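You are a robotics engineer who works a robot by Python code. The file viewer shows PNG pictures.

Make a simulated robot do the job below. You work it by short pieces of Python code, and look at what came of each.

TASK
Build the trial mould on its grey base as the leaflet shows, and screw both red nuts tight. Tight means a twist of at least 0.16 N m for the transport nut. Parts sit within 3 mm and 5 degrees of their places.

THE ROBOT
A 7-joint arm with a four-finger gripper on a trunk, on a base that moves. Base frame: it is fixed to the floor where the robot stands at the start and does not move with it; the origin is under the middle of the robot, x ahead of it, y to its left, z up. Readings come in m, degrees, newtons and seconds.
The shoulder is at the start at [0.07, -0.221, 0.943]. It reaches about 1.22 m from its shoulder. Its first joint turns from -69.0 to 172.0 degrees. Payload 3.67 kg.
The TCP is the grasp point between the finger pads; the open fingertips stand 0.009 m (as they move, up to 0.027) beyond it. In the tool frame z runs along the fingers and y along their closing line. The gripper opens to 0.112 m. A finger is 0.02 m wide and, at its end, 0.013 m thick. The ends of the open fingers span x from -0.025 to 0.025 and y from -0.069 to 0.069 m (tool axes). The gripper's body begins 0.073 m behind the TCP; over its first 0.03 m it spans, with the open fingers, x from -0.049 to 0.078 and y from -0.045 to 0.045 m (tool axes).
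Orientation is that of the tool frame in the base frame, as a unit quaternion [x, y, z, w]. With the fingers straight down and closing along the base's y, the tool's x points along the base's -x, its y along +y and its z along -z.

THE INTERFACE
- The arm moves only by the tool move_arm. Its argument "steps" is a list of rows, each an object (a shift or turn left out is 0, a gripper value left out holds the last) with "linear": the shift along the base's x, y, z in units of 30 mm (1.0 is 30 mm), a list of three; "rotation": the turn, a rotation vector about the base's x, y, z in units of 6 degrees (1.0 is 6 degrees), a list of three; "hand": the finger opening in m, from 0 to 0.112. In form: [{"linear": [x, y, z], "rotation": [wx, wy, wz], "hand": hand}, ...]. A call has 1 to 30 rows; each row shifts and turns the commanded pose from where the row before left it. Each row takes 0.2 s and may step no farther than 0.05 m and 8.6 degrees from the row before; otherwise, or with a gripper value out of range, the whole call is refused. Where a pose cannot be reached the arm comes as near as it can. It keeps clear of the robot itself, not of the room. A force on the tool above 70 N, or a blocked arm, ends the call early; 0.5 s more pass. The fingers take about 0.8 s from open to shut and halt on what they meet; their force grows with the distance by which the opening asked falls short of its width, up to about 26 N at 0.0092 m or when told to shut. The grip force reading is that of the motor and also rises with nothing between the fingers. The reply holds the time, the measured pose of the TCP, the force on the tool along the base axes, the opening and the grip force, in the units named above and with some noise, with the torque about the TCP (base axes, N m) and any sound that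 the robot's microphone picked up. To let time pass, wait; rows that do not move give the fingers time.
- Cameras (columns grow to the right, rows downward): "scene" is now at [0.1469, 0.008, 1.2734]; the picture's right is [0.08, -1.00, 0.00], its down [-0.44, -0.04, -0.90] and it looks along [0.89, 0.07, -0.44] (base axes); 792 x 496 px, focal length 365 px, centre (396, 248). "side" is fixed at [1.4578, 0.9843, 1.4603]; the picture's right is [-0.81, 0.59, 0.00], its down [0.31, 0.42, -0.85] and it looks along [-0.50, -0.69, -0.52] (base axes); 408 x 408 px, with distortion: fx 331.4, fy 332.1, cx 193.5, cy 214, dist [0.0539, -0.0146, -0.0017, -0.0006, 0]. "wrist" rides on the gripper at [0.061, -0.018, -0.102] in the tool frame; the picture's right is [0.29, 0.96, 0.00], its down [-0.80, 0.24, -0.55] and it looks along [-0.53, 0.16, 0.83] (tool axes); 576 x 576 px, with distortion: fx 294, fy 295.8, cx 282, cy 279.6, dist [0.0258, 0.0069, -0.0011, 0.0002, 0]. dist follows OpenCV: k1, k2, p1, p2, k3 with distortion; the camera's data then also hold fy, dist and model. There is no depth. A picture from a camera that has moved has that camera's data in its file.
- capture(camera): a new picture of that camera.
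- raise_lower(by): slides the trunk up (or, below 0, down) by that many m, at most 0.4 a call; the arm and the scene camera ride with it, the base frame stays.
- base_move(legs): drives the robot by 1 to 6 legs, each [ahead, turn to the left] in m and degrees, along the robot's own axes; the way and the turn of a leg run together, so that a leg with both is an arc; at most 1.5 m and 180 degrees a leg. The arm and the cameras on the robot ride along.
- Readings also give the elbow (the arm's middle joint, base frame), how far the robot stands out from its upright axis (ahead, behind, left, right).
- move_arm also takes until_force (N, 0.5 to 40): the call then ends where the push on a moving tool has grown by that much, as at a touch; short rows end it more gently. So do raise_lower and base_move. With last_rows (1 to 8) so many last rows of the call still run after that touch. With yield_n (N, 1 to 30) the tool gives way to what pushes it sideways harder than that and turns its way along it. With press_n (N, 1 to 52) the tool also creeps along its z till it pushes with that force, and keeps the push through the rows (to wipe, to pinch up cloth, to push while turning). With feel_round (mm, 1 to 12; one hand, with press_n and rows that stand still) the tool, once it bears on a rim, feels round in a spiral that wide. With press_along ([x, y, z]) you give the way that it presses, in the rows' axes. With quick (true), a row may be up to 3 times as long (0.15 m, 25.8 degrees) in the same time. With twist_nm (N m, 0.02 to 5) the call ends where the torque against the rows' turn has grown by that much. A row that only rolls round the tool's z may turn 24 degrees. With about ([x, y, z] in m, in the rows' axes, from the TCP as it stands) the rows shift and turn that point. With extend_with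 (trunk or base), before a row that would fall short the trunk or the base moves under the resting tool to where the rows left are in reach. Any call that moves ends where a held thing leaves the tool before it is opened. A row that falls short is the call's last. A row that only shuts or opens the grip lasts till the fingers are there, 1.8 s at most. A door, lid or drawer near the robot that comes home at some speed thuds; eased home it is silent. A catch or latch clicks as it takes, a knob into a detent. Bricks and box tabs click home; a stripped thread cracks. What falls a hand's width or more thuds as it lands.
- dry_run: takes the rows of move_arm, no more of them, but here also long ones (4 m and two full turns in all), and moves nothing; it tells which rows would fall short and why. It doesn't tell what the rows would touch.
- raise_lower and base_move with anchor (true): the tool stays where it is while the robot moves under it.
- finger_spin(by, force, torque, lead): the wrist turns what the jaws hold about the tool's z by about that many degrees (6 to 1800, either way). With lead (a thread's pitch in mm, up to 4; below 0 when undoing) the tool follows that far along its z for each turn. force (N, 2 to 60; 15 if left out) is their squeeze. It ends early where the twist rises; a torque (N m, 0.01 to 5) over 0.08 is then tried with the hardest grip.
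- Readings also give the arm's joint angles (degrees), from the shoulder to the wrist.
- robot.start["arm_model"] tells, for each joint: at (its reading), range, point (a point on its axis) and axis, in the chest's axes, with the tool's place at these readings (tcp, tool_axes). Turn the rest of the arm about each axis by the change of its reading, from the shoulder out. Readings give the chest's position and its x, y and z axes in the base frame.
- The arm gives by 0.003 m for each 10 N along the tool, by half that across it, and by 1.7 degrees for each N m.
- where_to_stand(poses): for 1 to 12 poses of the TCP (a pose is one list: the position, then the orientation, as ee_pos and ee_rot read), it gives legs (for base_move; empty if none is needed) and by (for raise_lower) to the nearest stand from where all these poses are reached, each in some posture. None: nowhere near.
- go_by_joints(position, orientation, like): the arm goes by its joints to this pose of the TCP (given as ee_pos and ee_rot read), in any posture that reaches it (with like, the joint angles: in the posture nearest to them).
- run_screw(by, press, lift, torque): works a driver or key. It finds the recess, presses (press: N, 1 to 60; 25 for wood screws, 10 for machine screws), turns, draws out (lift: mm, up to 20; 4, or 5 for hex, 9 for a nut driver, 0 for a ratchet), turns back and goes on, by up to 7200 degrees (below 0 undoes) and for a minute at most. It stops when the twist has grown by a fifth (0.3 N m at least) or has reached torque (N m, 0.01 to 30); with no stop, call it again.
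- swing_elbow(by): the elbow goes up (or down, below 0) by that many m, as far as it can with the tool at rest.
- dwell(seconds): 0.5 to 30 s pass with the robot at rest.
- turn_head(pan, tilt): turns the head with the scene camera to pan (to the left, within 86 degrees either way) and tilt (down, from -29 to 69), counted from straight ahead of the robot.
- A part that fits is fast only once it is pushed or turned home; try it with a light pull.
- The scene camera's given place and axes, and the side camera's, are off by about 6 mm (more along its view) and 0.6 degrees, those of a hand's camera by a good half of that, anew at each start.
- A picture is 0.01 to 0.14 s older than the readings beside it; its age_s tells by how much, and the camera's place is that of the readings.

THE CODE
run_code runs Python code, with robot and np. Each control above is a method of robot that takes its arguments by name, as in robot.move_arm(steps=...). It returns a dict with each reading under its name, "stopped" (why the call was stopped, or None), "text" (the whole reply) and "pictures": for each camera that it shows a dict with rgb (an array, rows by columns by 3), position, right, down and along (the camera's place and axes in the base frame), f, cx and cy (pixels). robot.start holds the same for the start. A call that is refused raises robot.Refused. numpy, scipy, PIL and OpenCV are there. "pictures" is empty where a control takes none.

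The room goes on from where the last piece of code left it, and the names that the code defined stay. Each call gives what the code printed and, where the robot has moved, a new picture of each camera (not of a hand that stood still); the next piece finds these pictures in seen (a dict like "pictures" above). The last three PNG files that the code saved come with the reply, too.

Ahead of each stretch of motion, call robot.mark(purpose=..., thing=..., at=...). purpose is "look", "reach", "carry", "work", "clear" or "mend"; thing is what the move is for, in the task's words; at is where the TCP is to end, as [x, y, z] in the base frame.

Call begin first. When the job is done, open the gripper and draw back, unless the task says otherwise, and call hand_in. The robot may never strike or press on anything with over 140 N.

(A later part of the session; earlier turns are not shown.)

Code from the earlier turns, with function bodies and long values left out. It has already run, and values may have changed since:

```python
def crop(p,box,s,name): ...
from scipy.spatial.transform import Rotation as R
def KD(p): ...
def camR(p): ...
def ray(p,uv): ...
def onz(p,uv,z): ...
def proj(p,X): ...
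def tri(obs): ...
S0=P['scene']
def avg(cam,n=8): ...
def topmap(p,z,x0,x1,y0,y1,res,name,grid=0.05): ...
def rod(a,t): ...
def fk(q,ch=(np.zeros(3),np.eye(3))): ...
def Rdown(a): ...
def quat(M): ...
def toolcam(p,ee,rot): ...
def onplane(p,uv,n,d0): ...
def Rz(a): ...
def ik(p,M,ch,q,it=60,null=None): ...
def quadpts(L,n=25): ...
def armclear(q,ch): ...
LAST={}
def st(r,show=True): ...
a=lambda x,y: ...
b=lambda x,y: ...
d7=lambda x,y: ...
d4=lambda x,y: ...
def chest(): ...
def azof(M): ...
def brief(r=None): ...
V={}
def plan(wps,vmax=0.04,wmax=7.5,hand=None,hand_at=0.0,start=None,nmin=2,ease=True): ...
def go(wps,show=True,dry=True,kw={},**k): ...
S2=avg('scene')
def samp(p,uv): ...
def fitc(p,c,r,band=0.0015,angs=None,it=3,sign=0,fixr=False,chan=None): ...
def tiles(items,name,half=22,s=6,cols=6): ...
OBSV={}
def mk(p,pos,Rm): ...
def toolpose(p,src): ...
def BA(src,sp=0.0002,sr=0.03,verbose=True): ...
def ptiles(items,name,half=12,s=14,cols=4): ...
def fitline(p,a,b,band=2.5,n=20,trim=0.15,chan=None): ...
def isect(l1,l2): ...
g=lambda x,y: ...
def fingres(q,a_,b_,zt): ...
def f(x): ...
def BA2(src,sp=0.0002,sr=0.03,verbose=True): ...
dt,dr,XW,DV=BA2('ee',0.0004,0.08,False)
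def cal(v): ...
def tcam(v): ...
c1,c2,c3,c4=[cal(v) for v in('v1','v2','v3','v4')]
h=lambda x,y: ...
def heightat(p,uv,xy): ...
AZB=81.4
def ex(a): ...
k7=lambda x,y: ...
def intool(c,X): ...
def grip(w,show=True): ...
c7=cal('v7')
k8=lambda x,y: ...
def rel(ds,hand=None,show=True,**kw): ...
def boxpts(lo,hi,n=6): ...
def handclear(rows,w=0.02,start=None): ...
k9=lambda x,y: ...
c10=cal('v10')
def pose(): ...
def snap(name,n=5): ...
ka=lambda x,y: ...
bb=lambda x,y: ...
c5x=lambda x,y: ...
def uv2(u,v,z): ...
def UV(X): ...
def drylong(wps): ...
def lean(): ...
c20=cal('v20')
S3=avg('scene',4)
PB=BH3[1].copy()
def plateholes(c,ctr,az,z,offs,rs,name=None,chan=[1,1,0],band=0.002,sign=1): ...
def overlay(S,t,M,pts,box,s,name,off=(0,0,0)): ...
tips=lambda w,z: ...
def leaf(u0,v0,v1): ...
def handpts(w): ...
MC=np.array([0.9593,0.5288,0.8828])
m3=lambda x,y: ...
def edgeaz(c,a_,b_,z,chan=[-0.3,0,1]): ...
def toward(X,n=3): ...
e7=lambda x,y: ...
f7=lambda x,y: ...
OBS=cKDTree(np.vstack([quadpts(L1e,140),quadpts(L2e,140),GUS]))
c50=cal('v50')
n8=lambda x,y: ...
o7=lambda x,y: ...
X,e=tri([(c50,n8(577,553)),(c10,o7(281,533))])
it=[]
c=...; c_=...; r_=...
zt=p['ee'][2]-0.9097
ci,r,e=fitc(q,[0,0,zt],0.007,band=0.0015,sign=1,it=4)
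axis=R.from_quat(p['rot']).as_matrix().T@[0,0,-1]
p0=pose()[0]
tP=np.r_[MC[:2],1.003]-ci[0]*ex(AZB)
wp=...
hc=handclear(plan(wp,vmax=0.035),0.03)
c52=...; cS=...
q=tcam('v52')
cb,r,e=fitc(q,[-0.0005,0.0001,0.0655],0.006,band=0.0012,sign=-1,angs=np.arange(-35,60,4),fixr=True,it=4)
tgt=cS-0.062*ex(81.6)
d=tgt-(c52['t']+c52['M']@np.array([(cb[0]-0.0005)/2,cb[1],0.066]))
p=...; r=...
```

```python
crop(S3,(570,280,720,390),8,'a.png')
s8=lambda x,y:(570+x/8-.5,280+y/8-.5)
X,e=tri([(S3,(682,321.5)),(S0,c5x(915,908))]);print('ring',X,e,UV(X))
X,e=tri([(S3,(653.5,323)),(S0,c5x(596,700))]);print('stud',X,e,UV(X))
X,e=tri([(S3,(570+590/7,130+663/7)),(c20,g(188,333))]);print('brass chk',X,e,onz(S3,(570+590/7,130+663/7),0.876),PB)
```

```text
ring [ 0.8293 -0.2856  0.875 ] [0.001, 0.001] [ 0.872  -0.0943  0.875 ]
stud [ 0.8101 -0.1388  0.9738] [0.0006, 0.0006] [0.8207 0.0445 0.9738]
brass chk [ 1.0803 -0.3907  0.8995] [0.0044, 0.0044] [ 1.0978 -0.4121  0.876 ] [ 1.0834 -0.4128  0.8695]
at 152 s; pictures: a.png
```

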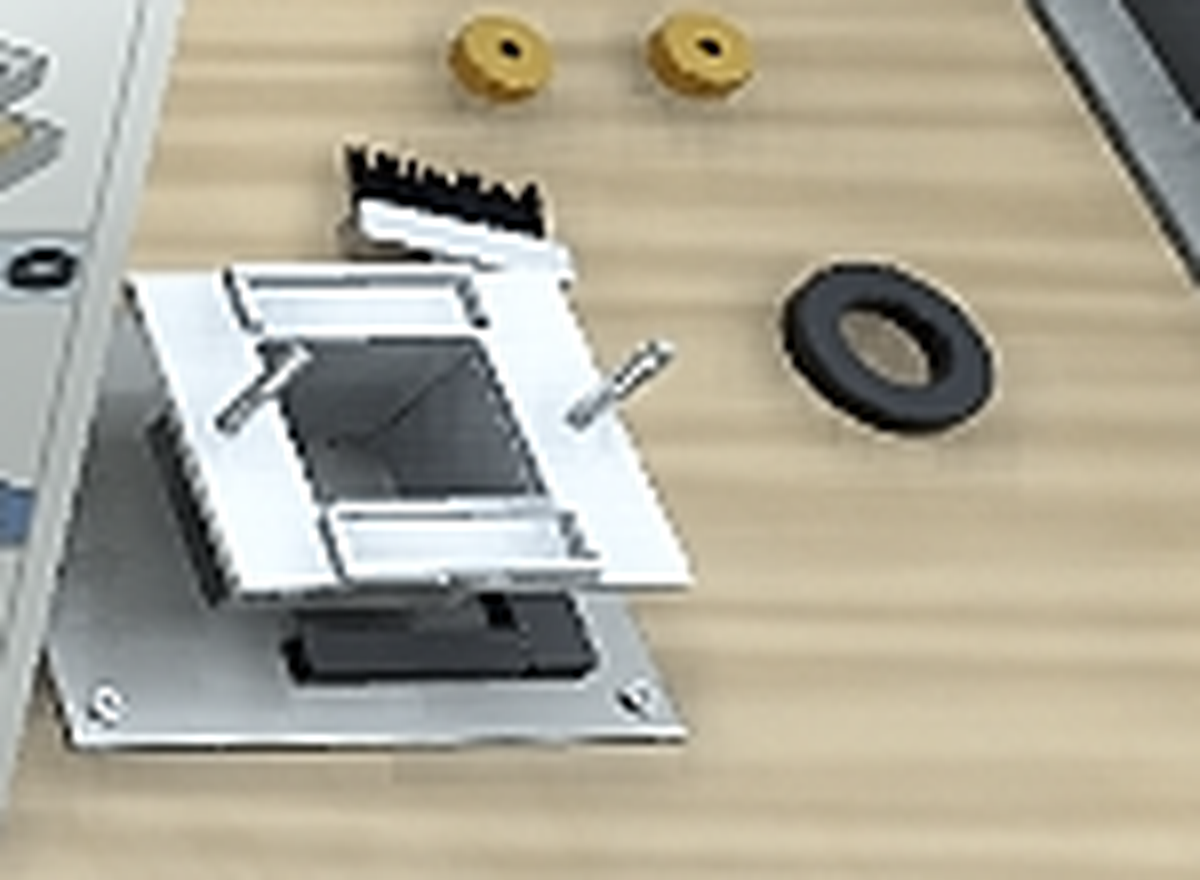

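```python
RG=uv2(0.861,-0.099,0.869)
p0=pose()[0]
robot.mark(purpose='clear',thing='sprue bush',at=list(p0+[0,0,0.03]))
grip(0.04,False);snap('v54',3)
robot.mark(purpose='reach',thing='black locating ring',at=[RG[0],RG[1],0.886])
wp=[(p0+[0,0,0.02],AZB),(p0+[0.035,-0.005,0.052],84),(uv2(1.055,0.68,1.05),102)]
go(wp,hand=0.072,hand_at=0.5)
t,M=pose();ctr=np.r_[LAST['robot x, y, heading'][:2],0];ch=chest()
cl=[(round(OBS.query((t+handpts(0.072)@M.T-ctr)@Rz(a).T+ctr)[0].min(),3),round(armclear(LAST['joint angles'],(ch[0],Rz(a)@ch[1])),3)) for a in range(0,-36,-5)];print(cl)
if min(c[0] for c in cl)>0.05 and min(c[1] for c in cl)>0.12:
    st(robot.base_move(legs=[[0,-30]]),False);brief();print(lean(),LAST['robot x, y, heading'],UV(pose()[0]))
    wp=[(uv2(1.0,0.13,1.045),73),(uv2(0.90,-0.06,1.0),76),(RG+[0.002,0.002,0.08],77),(RG+[0,0,0.052],77)]
    rows=plan(wp,vmax=0.038);print(handclear(rows,0.072).round(3),robot.dry_run(steps=rows)['text'])
```

```text
t 154.9 p [1.1804 0.4272 1.0485] az 101.95 z [-0.001   0.0031 -1.    ] F [-0.5, -1.0, 0.4] T [0.06, -0.01, -0.02] open 0.0714 gf 0.1 
   q [116.1, 20.3, 47.6, 104.9, 109.6, 54.3, -33.9] clr 0.240 chestz 1.3432 stopped: None {"joints allow a turn about the tool's z of": [240.0, -140.0]}
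   err [ 2.6088 -1.4286 -2.1   ]
[(np.float64(0.134), np.float64(0.24)), (np.float64(0.126), np.float64(0.237)), (np.float64(0.129), np.float64(0.239)), (np.float64(0.12), np.float64(0.238)), (np.float64(0.104), np.float64(0.232)), (np.float64(0.111), np.float64(0.222)), (np.float64(0.092), np.float64(0.209)), (np.float64(0.068), np.float64(0.193))]
t 156.9 p [1.072  0.0793 1.0497] az 71.75 z [ 0.0027  0.0002 -1.    ] F [-0.2, 0.0, -0.1] T [0.0, 0.02, -0.03] open 0.0714 gf 0.1 
   q [116.5, 20.0, 47.1, 104.9, 110.0, 53.8, -33.9] clr 0.210 chestz 1.3435 stopped: None {}
[0.01 0.01] [0.482, 0.4556, -30.8] [1.0276 0.3153 1.0497]
[0.092 0.091 0.087 0.083 0.078 0.077 0.083 0.083 0.1   0.125 0.149 0.172 0.191 0.196 0.197] every row is in reach
at 157 s; pictures: scene, wrist, side
```

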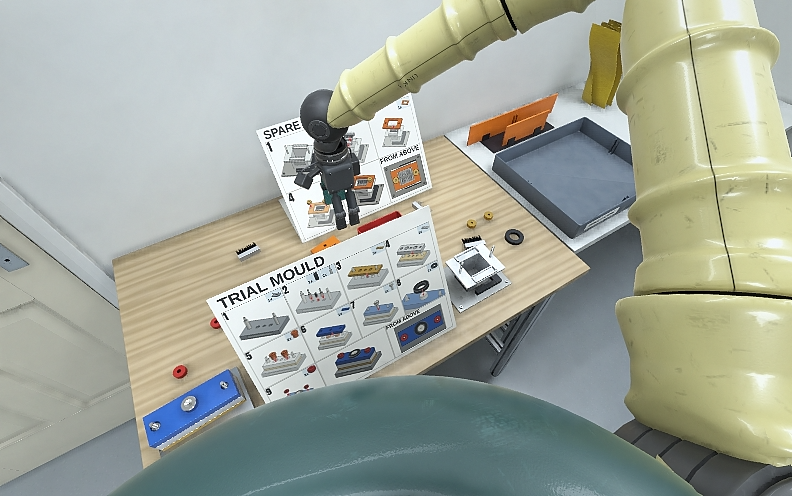

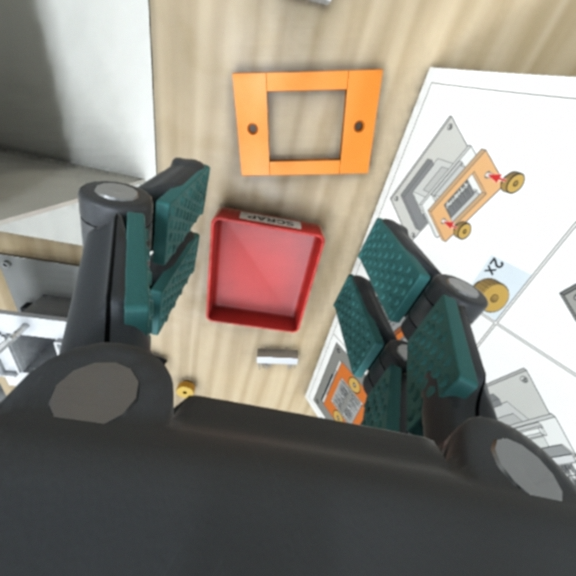

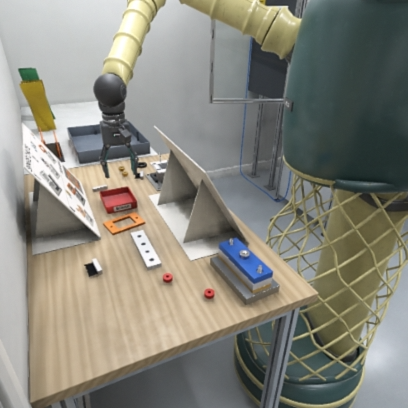

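```python
go(wp,vmax=0.038);print(lean())
p=snap('v55');c55=cal('v55');crop(p,(180,130,400,350),5,'a.png')
```

```text
t 160.4 p [ 0.8178 -0.2893  0.9205] az 76.88 z [ 0.0012 -0.0005 -1.    ] F [-0.5, -0.5, -0.6] T [-0.01, 0.01, -0.03] open 0.0714 gf 0.1 
   q [116.0, 57.9, 29.7, 103.1, 96.8, 50.6, -72.2] clr 0.289 chestz 1.3439 stopped: None {"joints allow a turn about the tool's z of": [280.0, -100.0]}
   err [ 0.8294 -2.1071 -0.4   ]
[-0.01 -0.04]
at 160 s; pictures: scene, wrist, side, a.png
```

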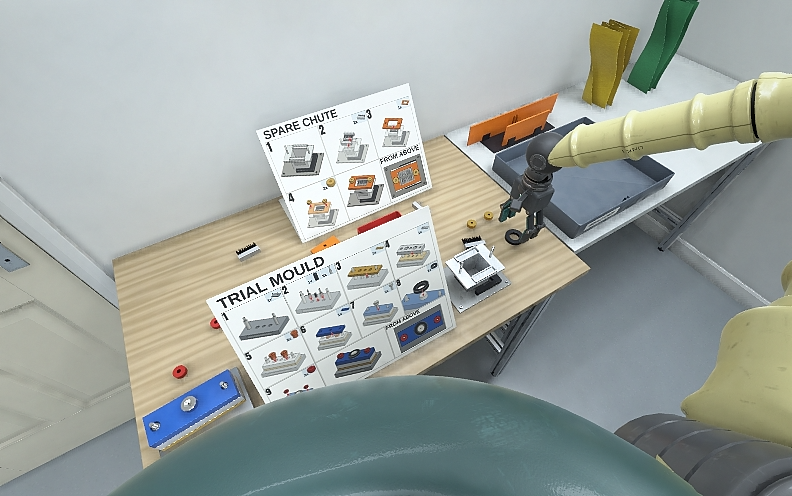

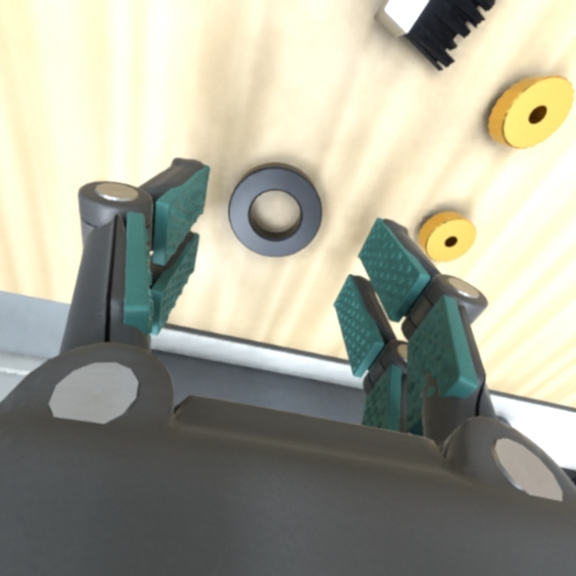

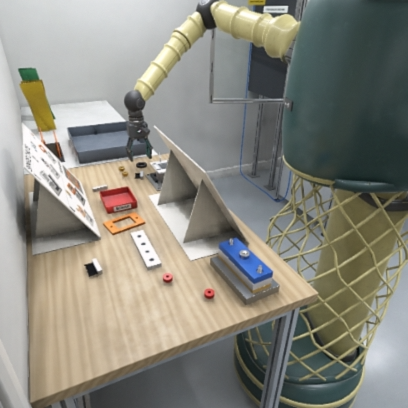

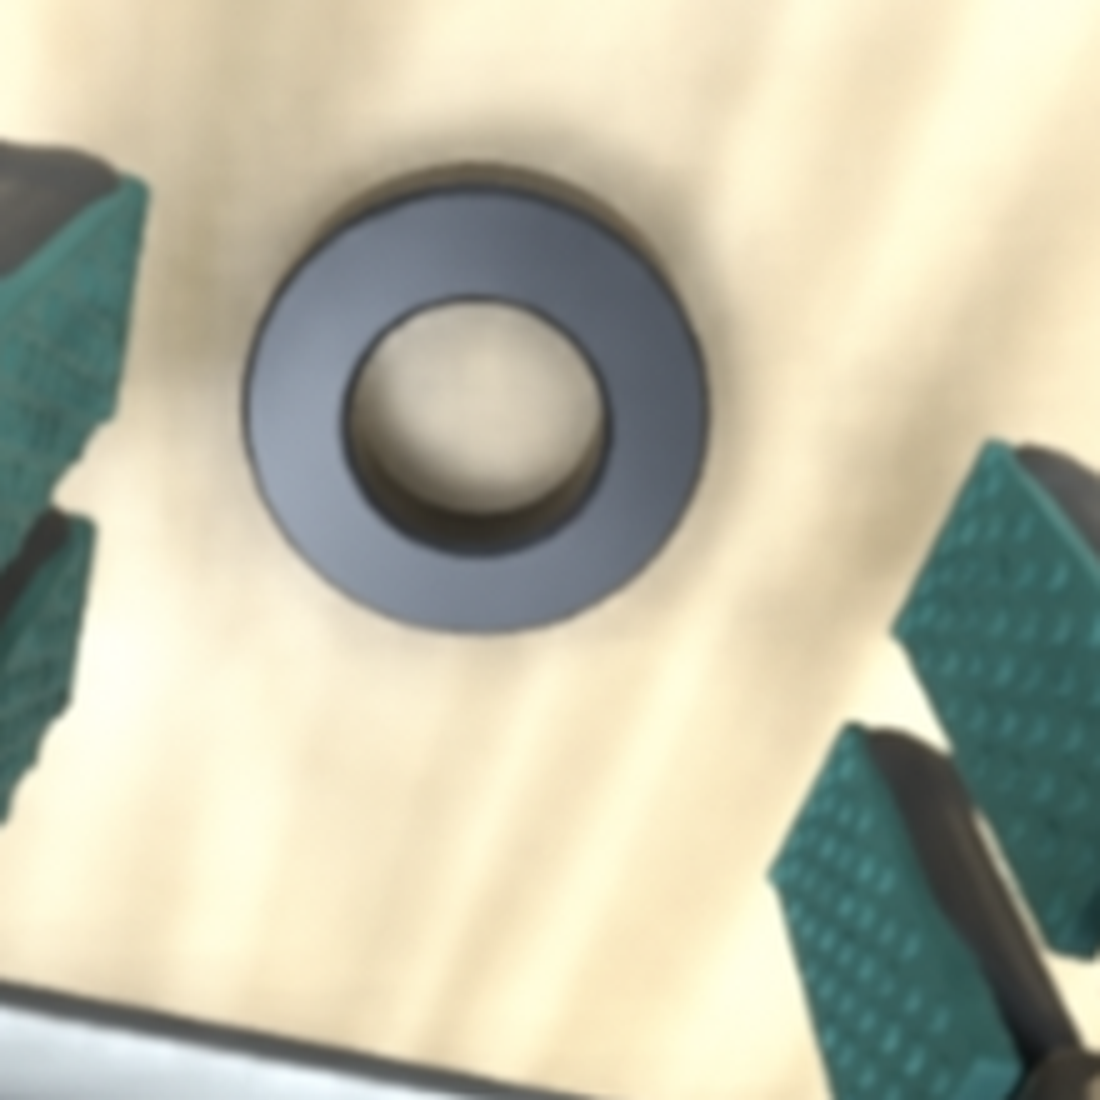

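```python
r5=lambda x,y:np.array([180+x/5-.5,130+y/5-.5])
cb,rb,e=fitc(c55,onz(c55,r5(478,392),0.8595),0.026,band=0.0015,sign=1,angs=np.arange(30,150,4),it=4);print('bottom',cb,rb,e)
for z in (0.8675,0.8695):
    ct,rt,e=fitc(c55,onz(c55,r5(478,427),z),0.026,band=0.0015,sign=1,angs=np.arange(190,350,4),it=4);print('top',ct,rt,e,intool(c55,ct))
    cn_,rn,e=fitc(c55,ct,0.0135,band=0.0012,sign=-1,angs=np.arange(20,160,4),it=4);print('inner',cn_,rn,e)
cb,rb,e=fitc(c55,cb,rt,band=0.001,sign=1,angs=np.arange(30,150,4),it=3,fixr=True);print('bottom',cb,rb,e)
tiles([(c55,[(ct,rt),(cb,rb),(cn_,rn)],'')],'a.png',half=60,s=6)
```

```text
bottom [ 0.8135 -0.2803  0.8595] 0.021674561928514184 0.21608556437617726
top [ 0.8146 -0.2871  0.8675] 0.025317221099915875 0.03513343940981623 [ 0.0014 -0.0037  0.053 ]
inner [ 0.8148 -0.2871  0.8675] 0.013643553515374026 0.0272908897796173
top [ 0.8146 -0.2863  0.8695] 0.024982852115978445 0.03458366431814677 [ 0.0022 -0.0039  0.051 ]
inner [ 0.8148 -0.2863  0.8695] 0.013463347978076157 0.026965332939568598
bottom [ 0.815  -0.2818  0.8595] 0.024982852115978445 0.20504310091154287
at 160 s; pictures: a.png
```

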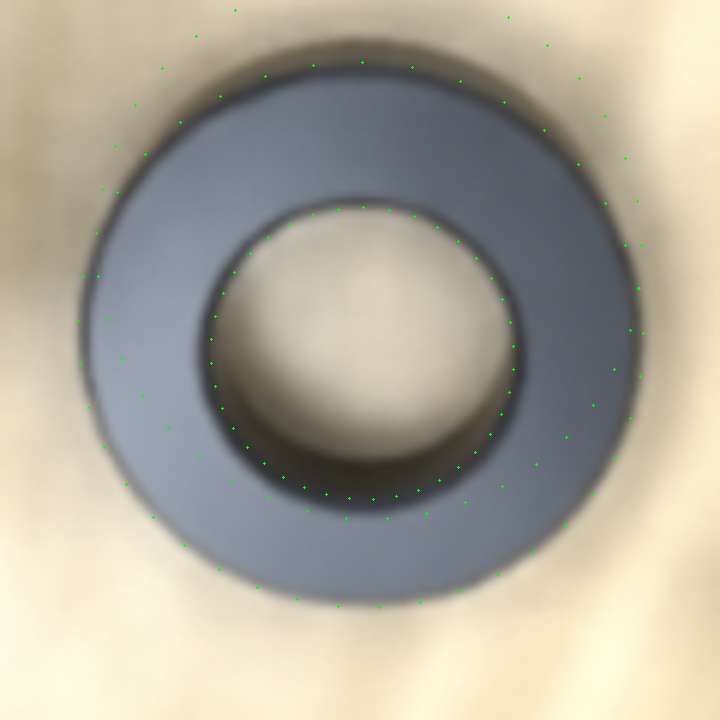

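```python
cb,rb,e=fitc(c55,[0.8146,-0.2865,0.8595],0.025,band=0.0012,sign=1,angs=np.arange(40,140,4),it=4,fixr=True);print('bottom',cb,rb,e)
RG=np.array([0.8147,(cb[1]-0.2864)/2 if abs(cb[1]+0.2864)<0.002 else -0.2864,0.869])
d=np.r_[RG[:2],0.8868]-pose()[0]
r=rel([np.r_[d[:2]*0.7,d[2]*0.25],np.r_[d[:2]*0.3,d[2]*0.3],[0,0,d[2]*0.3],[0,0,d[2]*0.15]],hand=0.062)
grip(0.0)
p=snap('v56',4);q=tcam('v56');zt=p['ee'][2]-0.869
ci,r,e=fitc(q,[0,0,zt],0.0135,band=0.0015,sign=-1,angs=np.arange(-80,80,4),it=4);print(ci,r,e)
co,r2,e=fitc(q,[0,0,zt],0.025,band=0.0015,sign=1,angs=np.arange(115,240,4),it=4,fixr=True);print(co,r2,e)
tiles([(q,[(ci,r),(co,r2)],'')],'a.png',half=80,s=5)
if 0.045<LAST['opening']<0.052:
    robot.mark(purpose='carry',thing='black locating ring',at=[MC[0],MC[1],0.959])
    p0=pose()[0]
    wp=[(p0+[0,0,0.025],77),(uv2(0.90,-0.07,0.995),76),(uv2(1.0,0.12,1.045),73),(uv2(1.028,0.315,1.05),70)]
    go(wp,vmax=0.04)
    t,M=pose();ctr=np.r_[LAST['robot x, y, heading'][:2],0];ch=chest()
    cl=[(float(OBS.query((t+handpts(0.05)@M.T-ctr)@Rz(a).T+ctr)[0].min()),float(armclear(LAST['joint angles'],(ch[0],Rz(a)@ch[1])))) for a in range(0,36,5)];print(np.round(cl,3).T)
    if min(c[0] for c in cl)>0.05 and min(c[1] for c in cl)>0.12:
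        st(robot.base_move(legs=[[0,30]]),False);brief();print(lean(),LAST['robot x, y, heading'],UV(pose()[0]))
        p=snap('v57');c57=cal('v57')
        for k in('nut2',):
            c,r,e=fitc(c57,XW[k],0.004,band=0.003,sign=1,it=5);print(k,(c-XW[k])*1e3,r,e)
```

```text
bottom [ 0.8147 -0.2866  0.8595] 0.025 0.025897857827179977
t 162.1 p [ 0.8159 -0.2849  0.8874] az 76.85 z [ 0.002   0.0015 -1.    ] F [-0.4, -1.4, -0.9] T [0.02, 0.01, 0.0] open 0.0618 gf 0.1 
   q [112.6, 56.7, 29.6, 102.1, 95.6, 47.5, -71.2] clr 0.284 chestz 1.3439 stopped: None {"joints allow a turn about the tool's z of": [280.0, -100.0]}
t 163.1 p [ 0.8155 -0.2853  0.8883] az 76.85 z [ 0.0038  0.0019 -1.    ] F [-0.9, 0.4, 1.3] T [-0.03, -0.05, -0.02] open 0.0476 gf 25.5 
   q [112.7, 56.8, 29.6, 102.1, 95.6, 47.5, -71.3] clr 0.285 chestz 1.3439 stopped: None {'mean force': [-0.49, 0.05, 0.98], "joints allow a turn about the tool's z of": [280.0, -100.0]}
[-0.0006  0.0002  0.0193] 0.013542436985871023 0.017719895441281282
[-0.0009 -0.0002  0.0193] 0.025 0.033314025736843035
t 166.7 p [1.0724 0.0796 1.0493] az 70.30 z [-0.0045  0.004  -1.    ] F [-0.3, -1.3, -1.3] T [0.0, 0.0, 0.0] open 0.0476 gf 25.6 
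   q [116.4, 19.9, 47.0, 104.7, 110.5, 53.9, -32.8] clr 0.211 chestz 1.3447 stopped: None {"joints allow a turn about the tool's z of": [240.0, -140.0]}
   err [ 0.6735 -0.0161 -0.9   ]
[[0.102 0.122 0.113 0.126 0.141 0.138 0.146 0.16 ]
 [0.211 0.224 0.234 0.24  0.241 0.239 0.242 0.252]]
t 168.7 p [1.1815 0.4291 1.0489] az 100.62 z [-0.0042  0.0015 -1.    ] F [-1.1, -0.1, -1.2] T [0.02, -0.03, 0.03] open 0.0476 gf 25.4 
   q [116.4, 19.9, 47.0, 104.7, 110.4, 53.9, -32.8] clr 0.243 chestz 1.3442 stopped: None {}
[ 0.   -0.06] [0.4811, 0.4575, -0.4] [1.0567 0.6807 1.0489]
nut2 [-0.3989 -0.0521  0.    ] 0.003940832238248051 0.02636150227639364
at 169 s; pictures: scene, wrist, side, a.png
```

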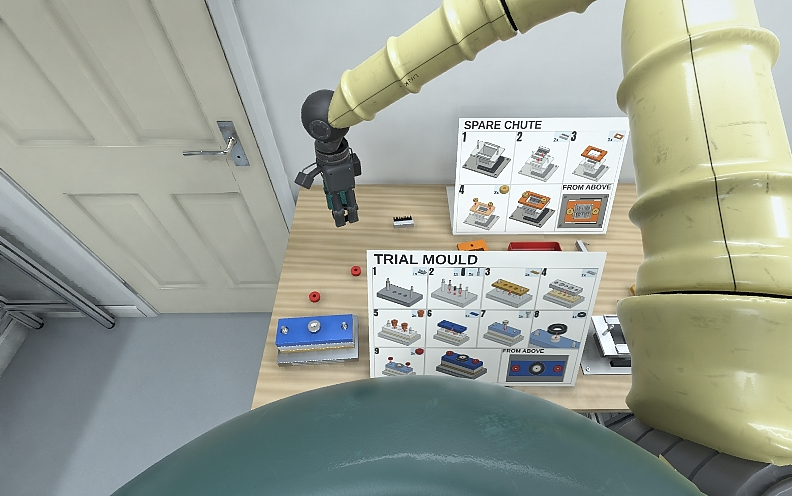

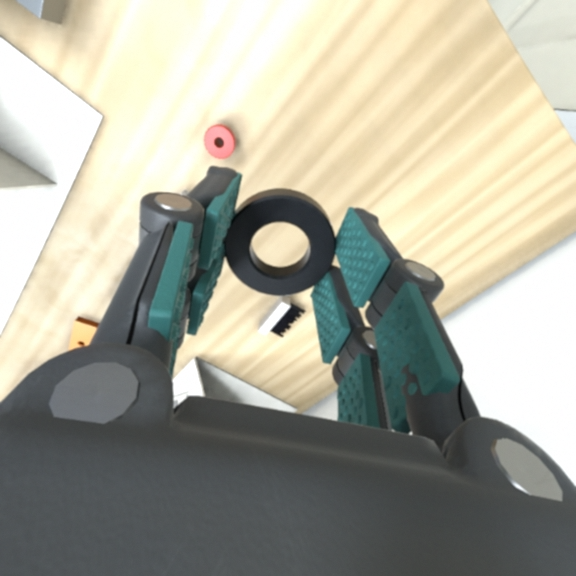

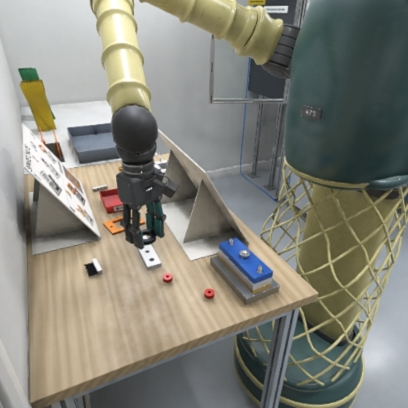

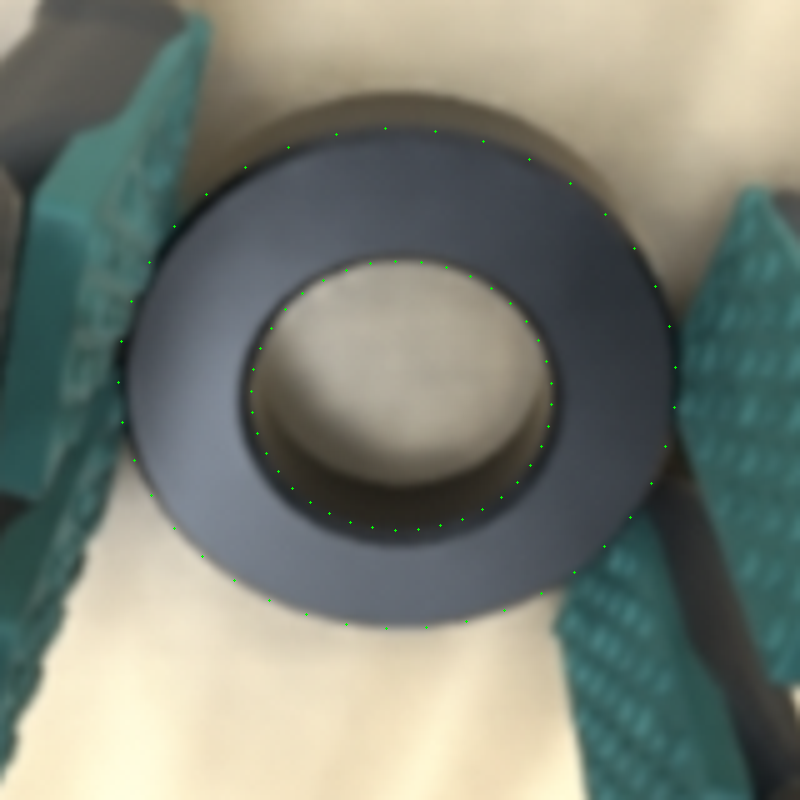

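```python
tP=np.r_[MC[:2],0.976]+0.0007*ex(AZB)
wp=[(uv2(0.94,0.725,1.02),88),(tP+[0.015,-0.003,0.015],AZB),(tP,AZB)]
print(handclear(plan(wp,vmax=0.035),0.05).round(3))
go(wp,vmax=0.035)
p=snap('v58');c58=cal('v58');crop(p,(160,40,420,340),4,'a.png');q=tcam('v58')
ci2,r1,e=fitc(q,ci,0.0135,band=0.001,sign=0,angs=np.arange(-80,80,4),it=3,fixr=True);print(ci2,r1,e)
co2,r2,e=fitc(q,co,0.025,band=0.001,sign=1,angs=np.arange(115,240,4),it=3,fixr=True);print(co2,r2,e)
cS,r,e=fitc(c58,np.r_[(MC+0.062*ex(AZB))[:2],0.9318],0.0085,band=0.002,sign=0,it=4);print(cS,r,e,intool(c58,cS))
tiles([(c58,[(cS,r)],'stud'),(c58,[(cS-0.062*ex(81.6)+[0,0,0.01],0.013)],'head'),(q,[(ci2,r1)],'')],'b.png',half=40,s=5)
```

```text
[0.14  0.122 0.097 0.082 0.067 0.067 0.07  0.071 0.071]
t 171.6 p [0.9593 0.5295 0.975 ] az 81.28 z [-0.0004 -0.0023 -1.    ] F [0.2, -0.5, -0.7] T [-0.02, 0.0, -0.01] open 0.0476 gf 25.8 
   q [119.5, 1.5, 43.1, 124.8, 94.5, 37.4, 26.2] clr 0.149 chestz 1.3431 stopped: None {"joints allow a turn about the tool's z of": [160.0, -190.0]}
   err [-0.3047  1.1079  0.2   ]
[-0.0004  0.0001  0.0193] 0.0135 0.04040477004367187
[-0.0005 -0.0005  0.0193] 0.025 0.07097873284516755
[0.9689 0.5903 0.9318] 0.008373889555814935 0.019445178844577894 [0.0617 0.0003 0.0431]
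at 172 s; pictures: scene, wrist, side, a.png, b.png
```

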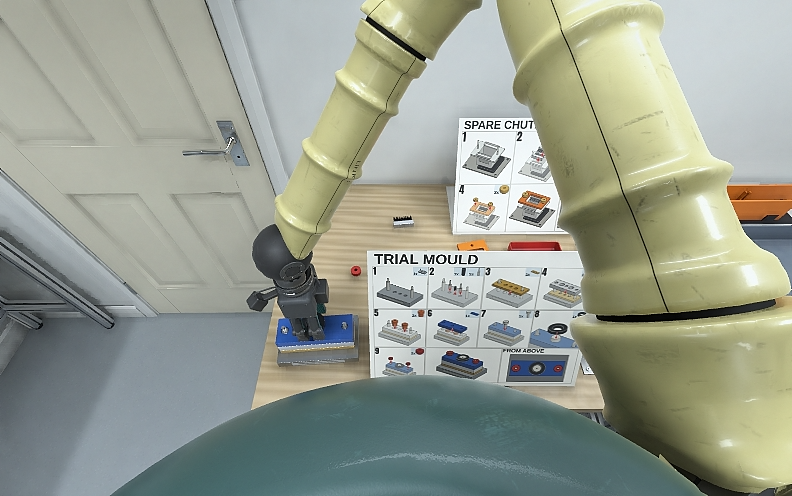

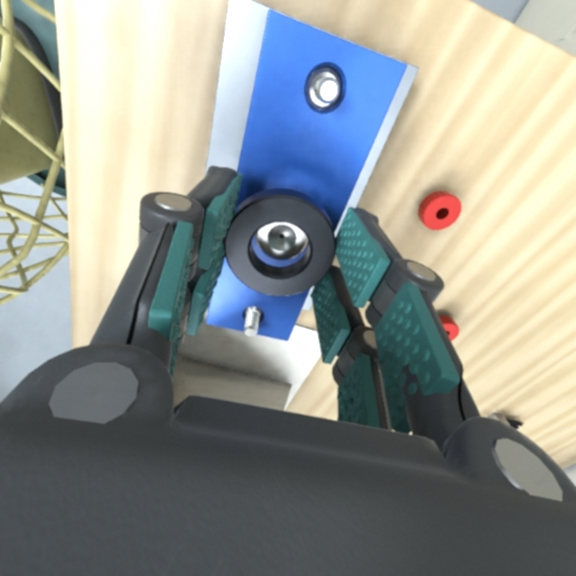

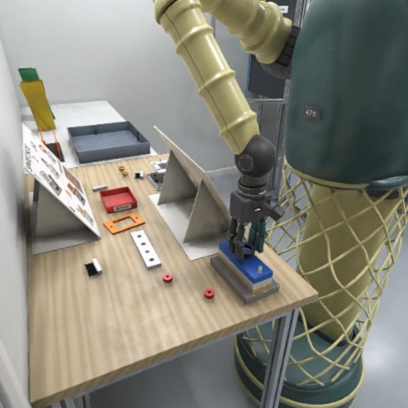

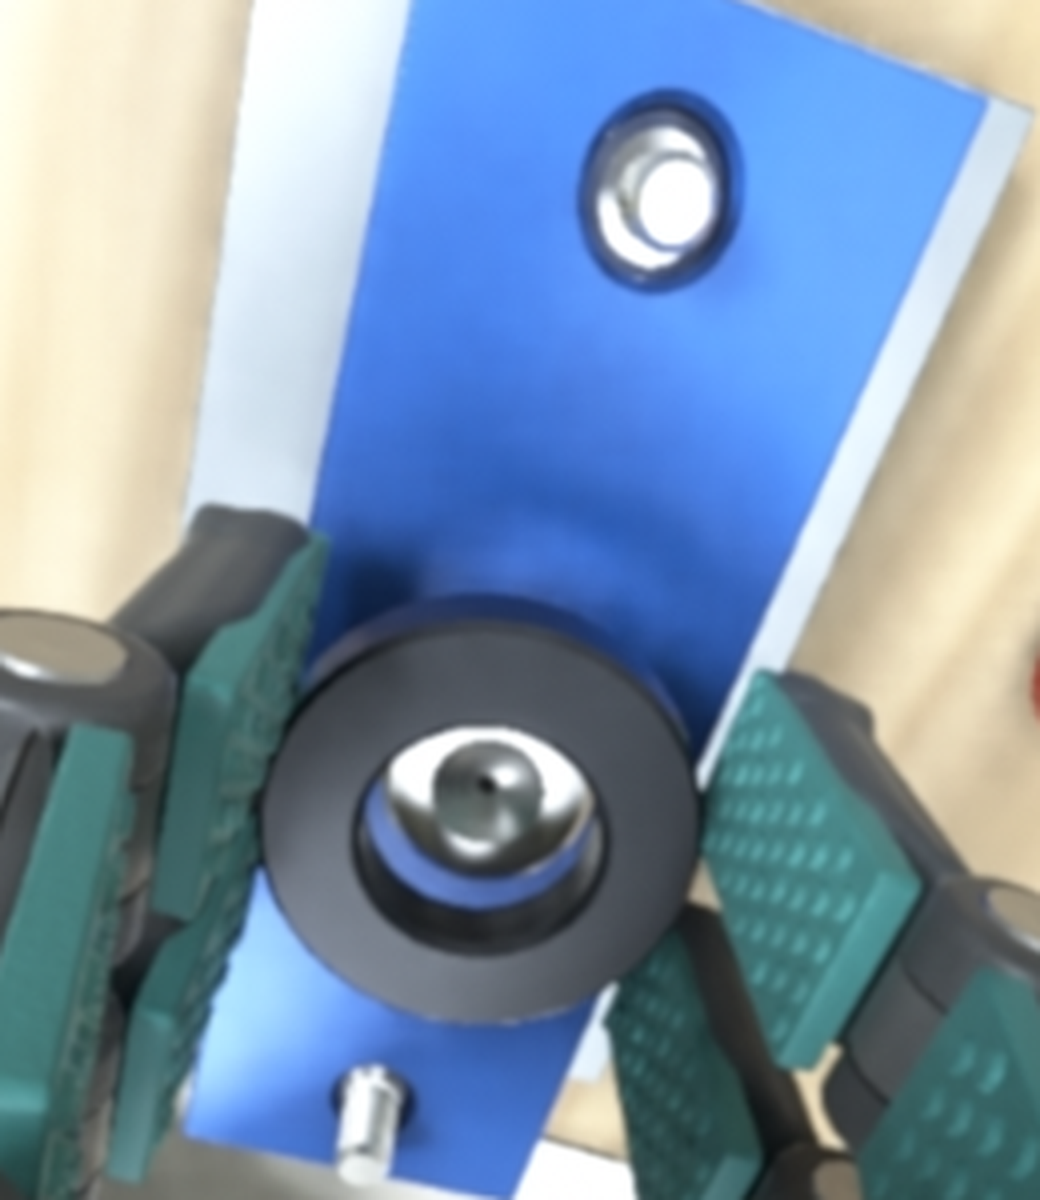

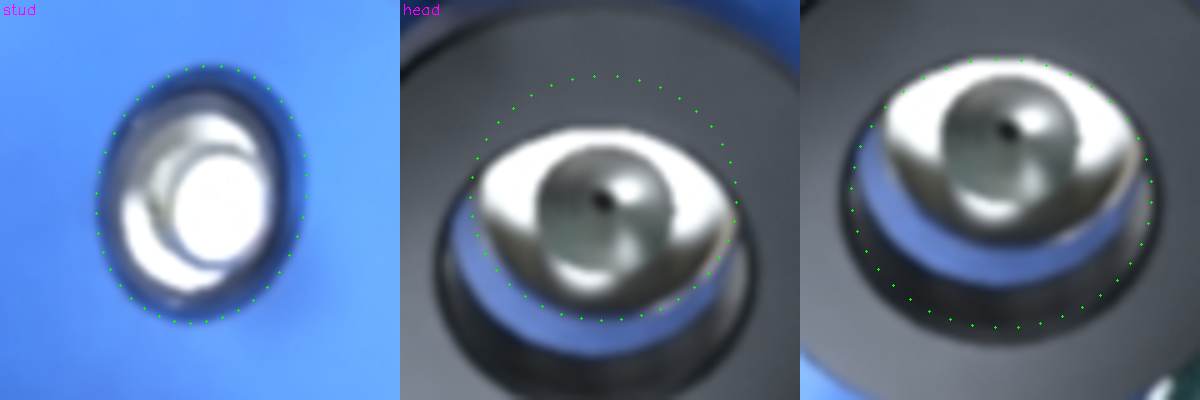

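```python
ch_,r,e=fitc(c58,cS-0.062*ex(81.6)+[0,0,0.0103],0.007,band=0.001,sign=1,angs=np.arange(0,180,5));print(intool(c58,ch_),r,e)
d=ch_-(c58['t']+c58['M']@np.array([-0.0006,0,0.029]));d[2]=0;print(d*1e3)
r=rel([d*0.9+[0,0,-0.002]]+[[0,0,-0.003]]*3+[[0,0,-0.002]]*5,until_force=8)
p=snap('v59',3);crop(p,(160,40,420,340),3,'a.png')
crop(V['v27'],(0,150,100,250),9,'b.png');crop(V['v12'],(460,170,576,410),5,'c.png')
```

```text
[-0.0008  0.0009  0.0329] 0.00687019772565582 0.027019142841280774
[ 0.8553 -0.3751  0.    ]
t 174.0 p [0.9604 0.5293 0.9592] az 81.23 z [ 0.0016 -0.0025 -1.    ] F [0.7, -0.3, 1.3] T [0.01, -0.06, -0.01] open 0.0476 gf 25.5 
   q [118.2, 0.7, 42.1, 124.1, 92.6, 36.7, 27.6] clr 0.140 chestz 1.343 stopped: stopped in row 9: the force on the tool changed by as much as was asked; the commanded pose now lies on the row's line, as far along as the tool got {"joints allow a turn about the tool's z of": [150.0, -200.0], 'stopped in row 9': "the force on the tool changed by as much as was asked; the commanded pose now lies on the row's line, as far along as the tool got"}
at 174 s; pictures: scene, wrist, side, a.png, b.png, c.png
```

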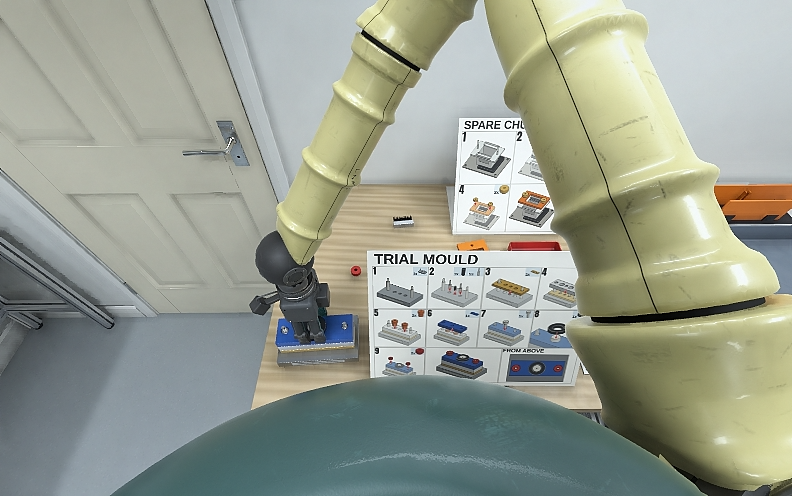

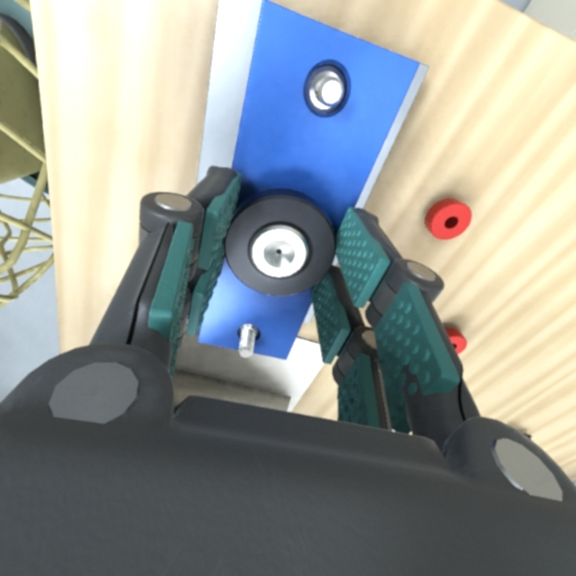

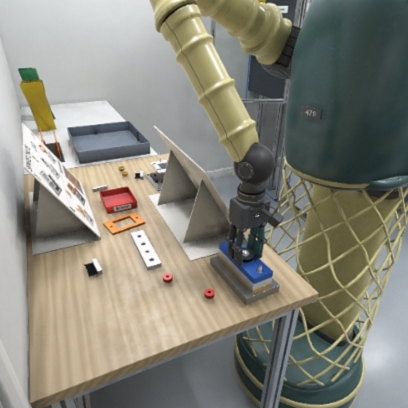

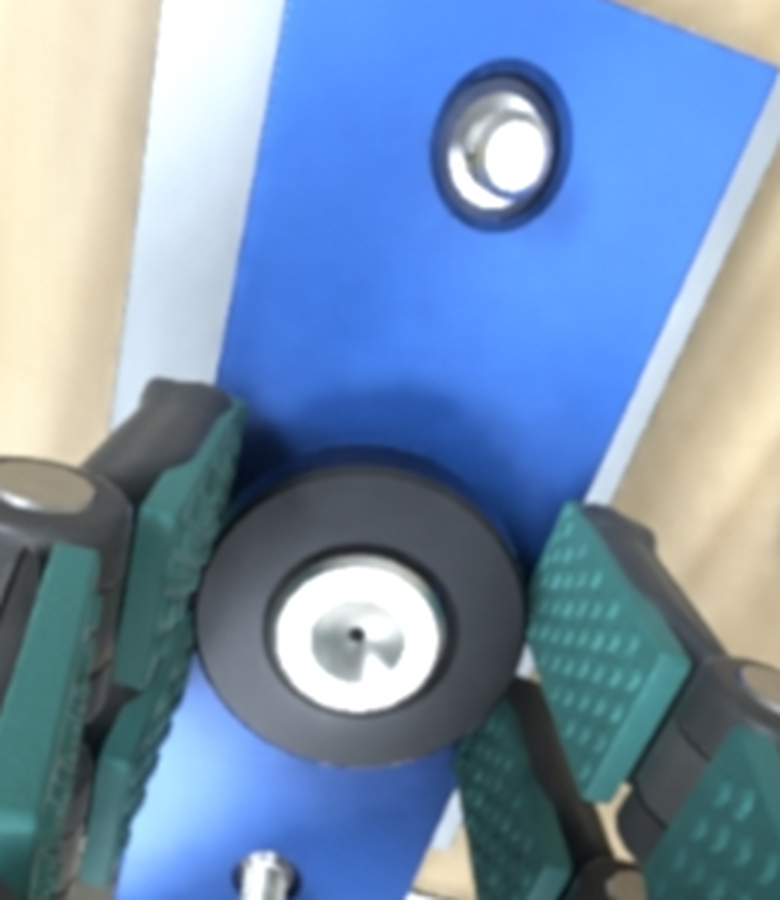

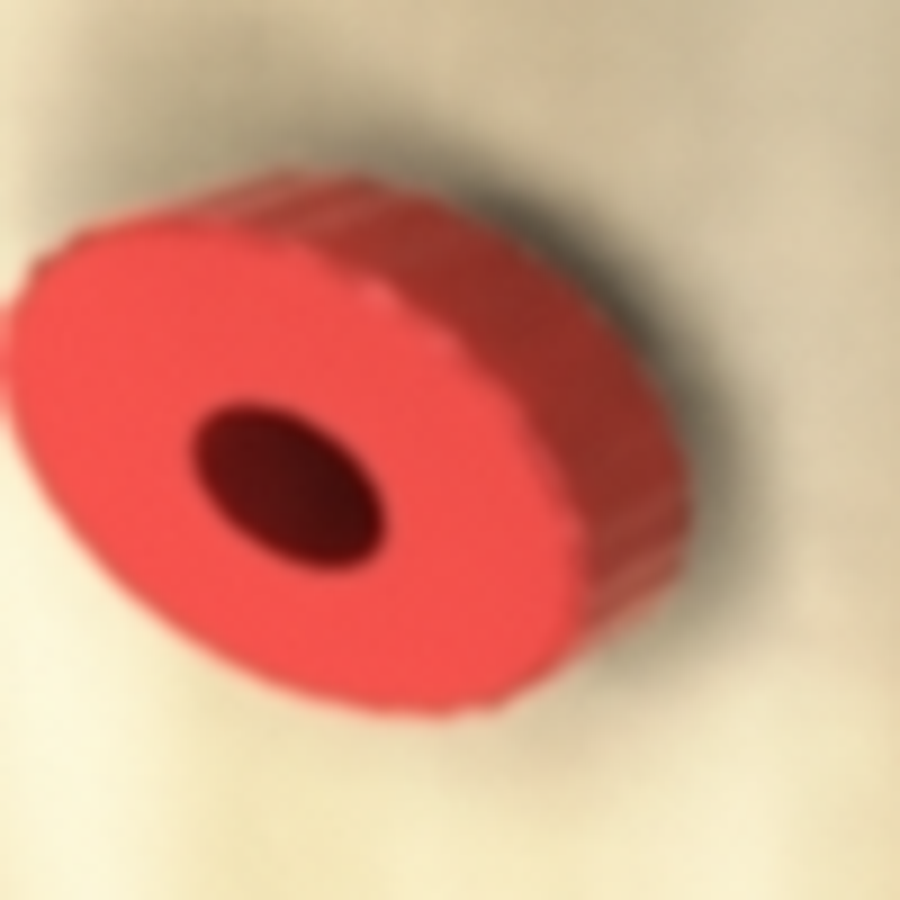

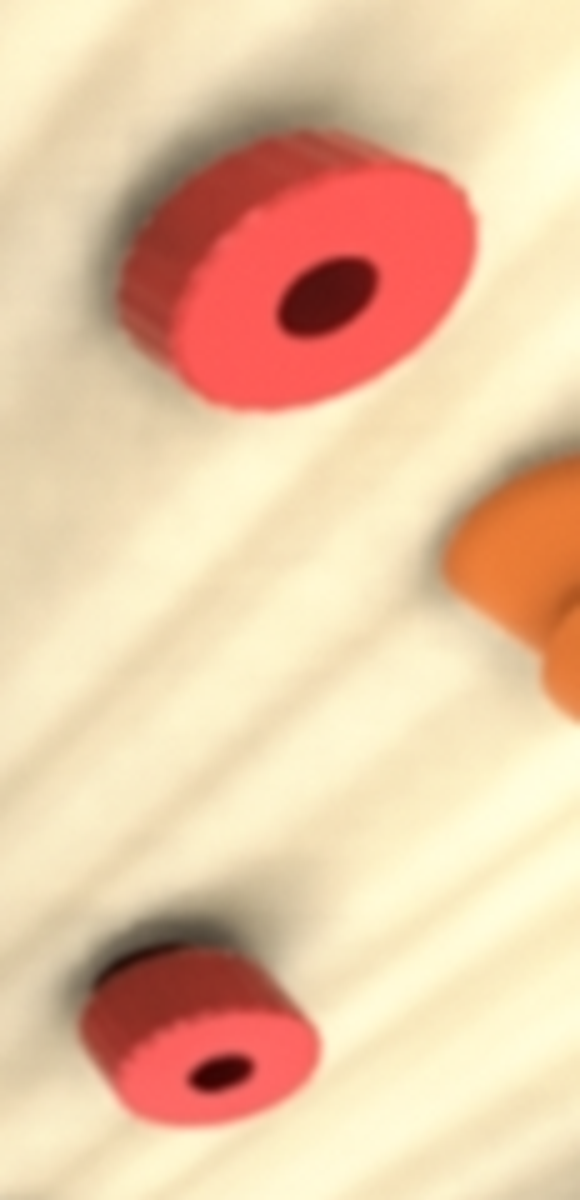

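```python
s6=lambda x,y:(120+x/6-.5,200+y/6-.5)
# head camera in the tool frame at v1, with its offset taken from the finger tip
for off in [(0.004,0,0.004),(0.008,0.002,0.005)]:
    ST=toolcam(S2,c1['t']+np.array(off),quat(c1['M']))
    print(off,'tip',onplane(ST,s6(878,662),(0,0,1),0.009),'knuckle',onplane(ST,s6(870,555),(1,0,0),0.027))
    for nm,uv in [('botnear',(668,428)),('botfar',(750,252)),('topfar',(660,55)),('topnear',(545,262))]:
        print(nm,onplane(ST,s6(*uv),(0,1,0),0.045))
    print('top -y corner',onplane(ST,s6(138,214),(0,1,0),-0.045))
    print('backbox',onplane(ST,s6(622,14),(1,0,0),-0.049))
q=tcam('v3');print('palm edge',[onplane(q,uv,(0,0,1),-0.08) for uv in[(188,397),(432,440)]],[onplane(q,uv,(1,0,0),0.027) for uv in[(94,392),(528,466),(100,344)]])
S4=avg('scene',4);crop(S4,(240,215,360,345),8,'a.png');crop(avg('side',4),(215,155,295,275),9,'b.png')
c27=cal('v27');z9=lambda x,y:np.array([x/9-.5,150+y/9-.5])
c,r,e=fitc(c27,onz(c27,z9(290,487),0.875),0.004,band=0.001,sign=1);print(c,r,e)
print(tri([(c27,proj(c27,c)[0]),(c3,OBSV['v3','nut1']),(c7,OBSV['v7','nut1'])]))
tiles([(c27,[(c,0.013),(c-[0,0,0.010],0.013)],'')],'c.png',half=48,s=8)
```

```text
(0.004, 0, 0.004) tip [ 0.0203 -0.0555  0.009 ] knuckle [ 0.027  -0.0735 -0.0513]
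botnear [-0.0635  0.045   0.0547]
botfar [-0.1235  0.045   0.0532]
topfar [-0.127   0.045  -0.0228]
topnear [-0.0581  0.045  -0.0225]
top -y corner [ 0.0818 -0.045  -0.2172]
backbox [-0.049  -0.016  -0.1211]
(0.008, 0.002, 0.005) tip [ 0.0239 -0.0592  0.009 ] knuckle [ 0.027  -0.074  -0.0447]
botnear [-0.0636  0.045   0.0609]
botfar [-0.1243  0.045   0.0594]
topfar [-0.1279  0.045  -0.0174]
topnear [-0.0582  0.045  -0.0171]
top -y corner [ 0.0825 -0.045  -0.2129]
backbox [-0.049  -0.0166 -0.1168]
palm edge [array([ 0.0316, -0.018 , -0.08  ]), array([ 0.0319,  0.0099, -0.08  ])] [array([ 0.027 , -0.028 , -0.0783]), array([ 0.027 ,  0.0286, -0.0777]), array([ 0.027 , -0.0305, -0.0719])]
[1.0725 0.5304 0.875 ] 0.0041695381725497735 0.023731186427856668
(array([1.073 , 0.5303, 0.8748]), [0.0004, 0.0004, 0.0004])
at 174 s; pictures: a.png, b.png, c.png
```

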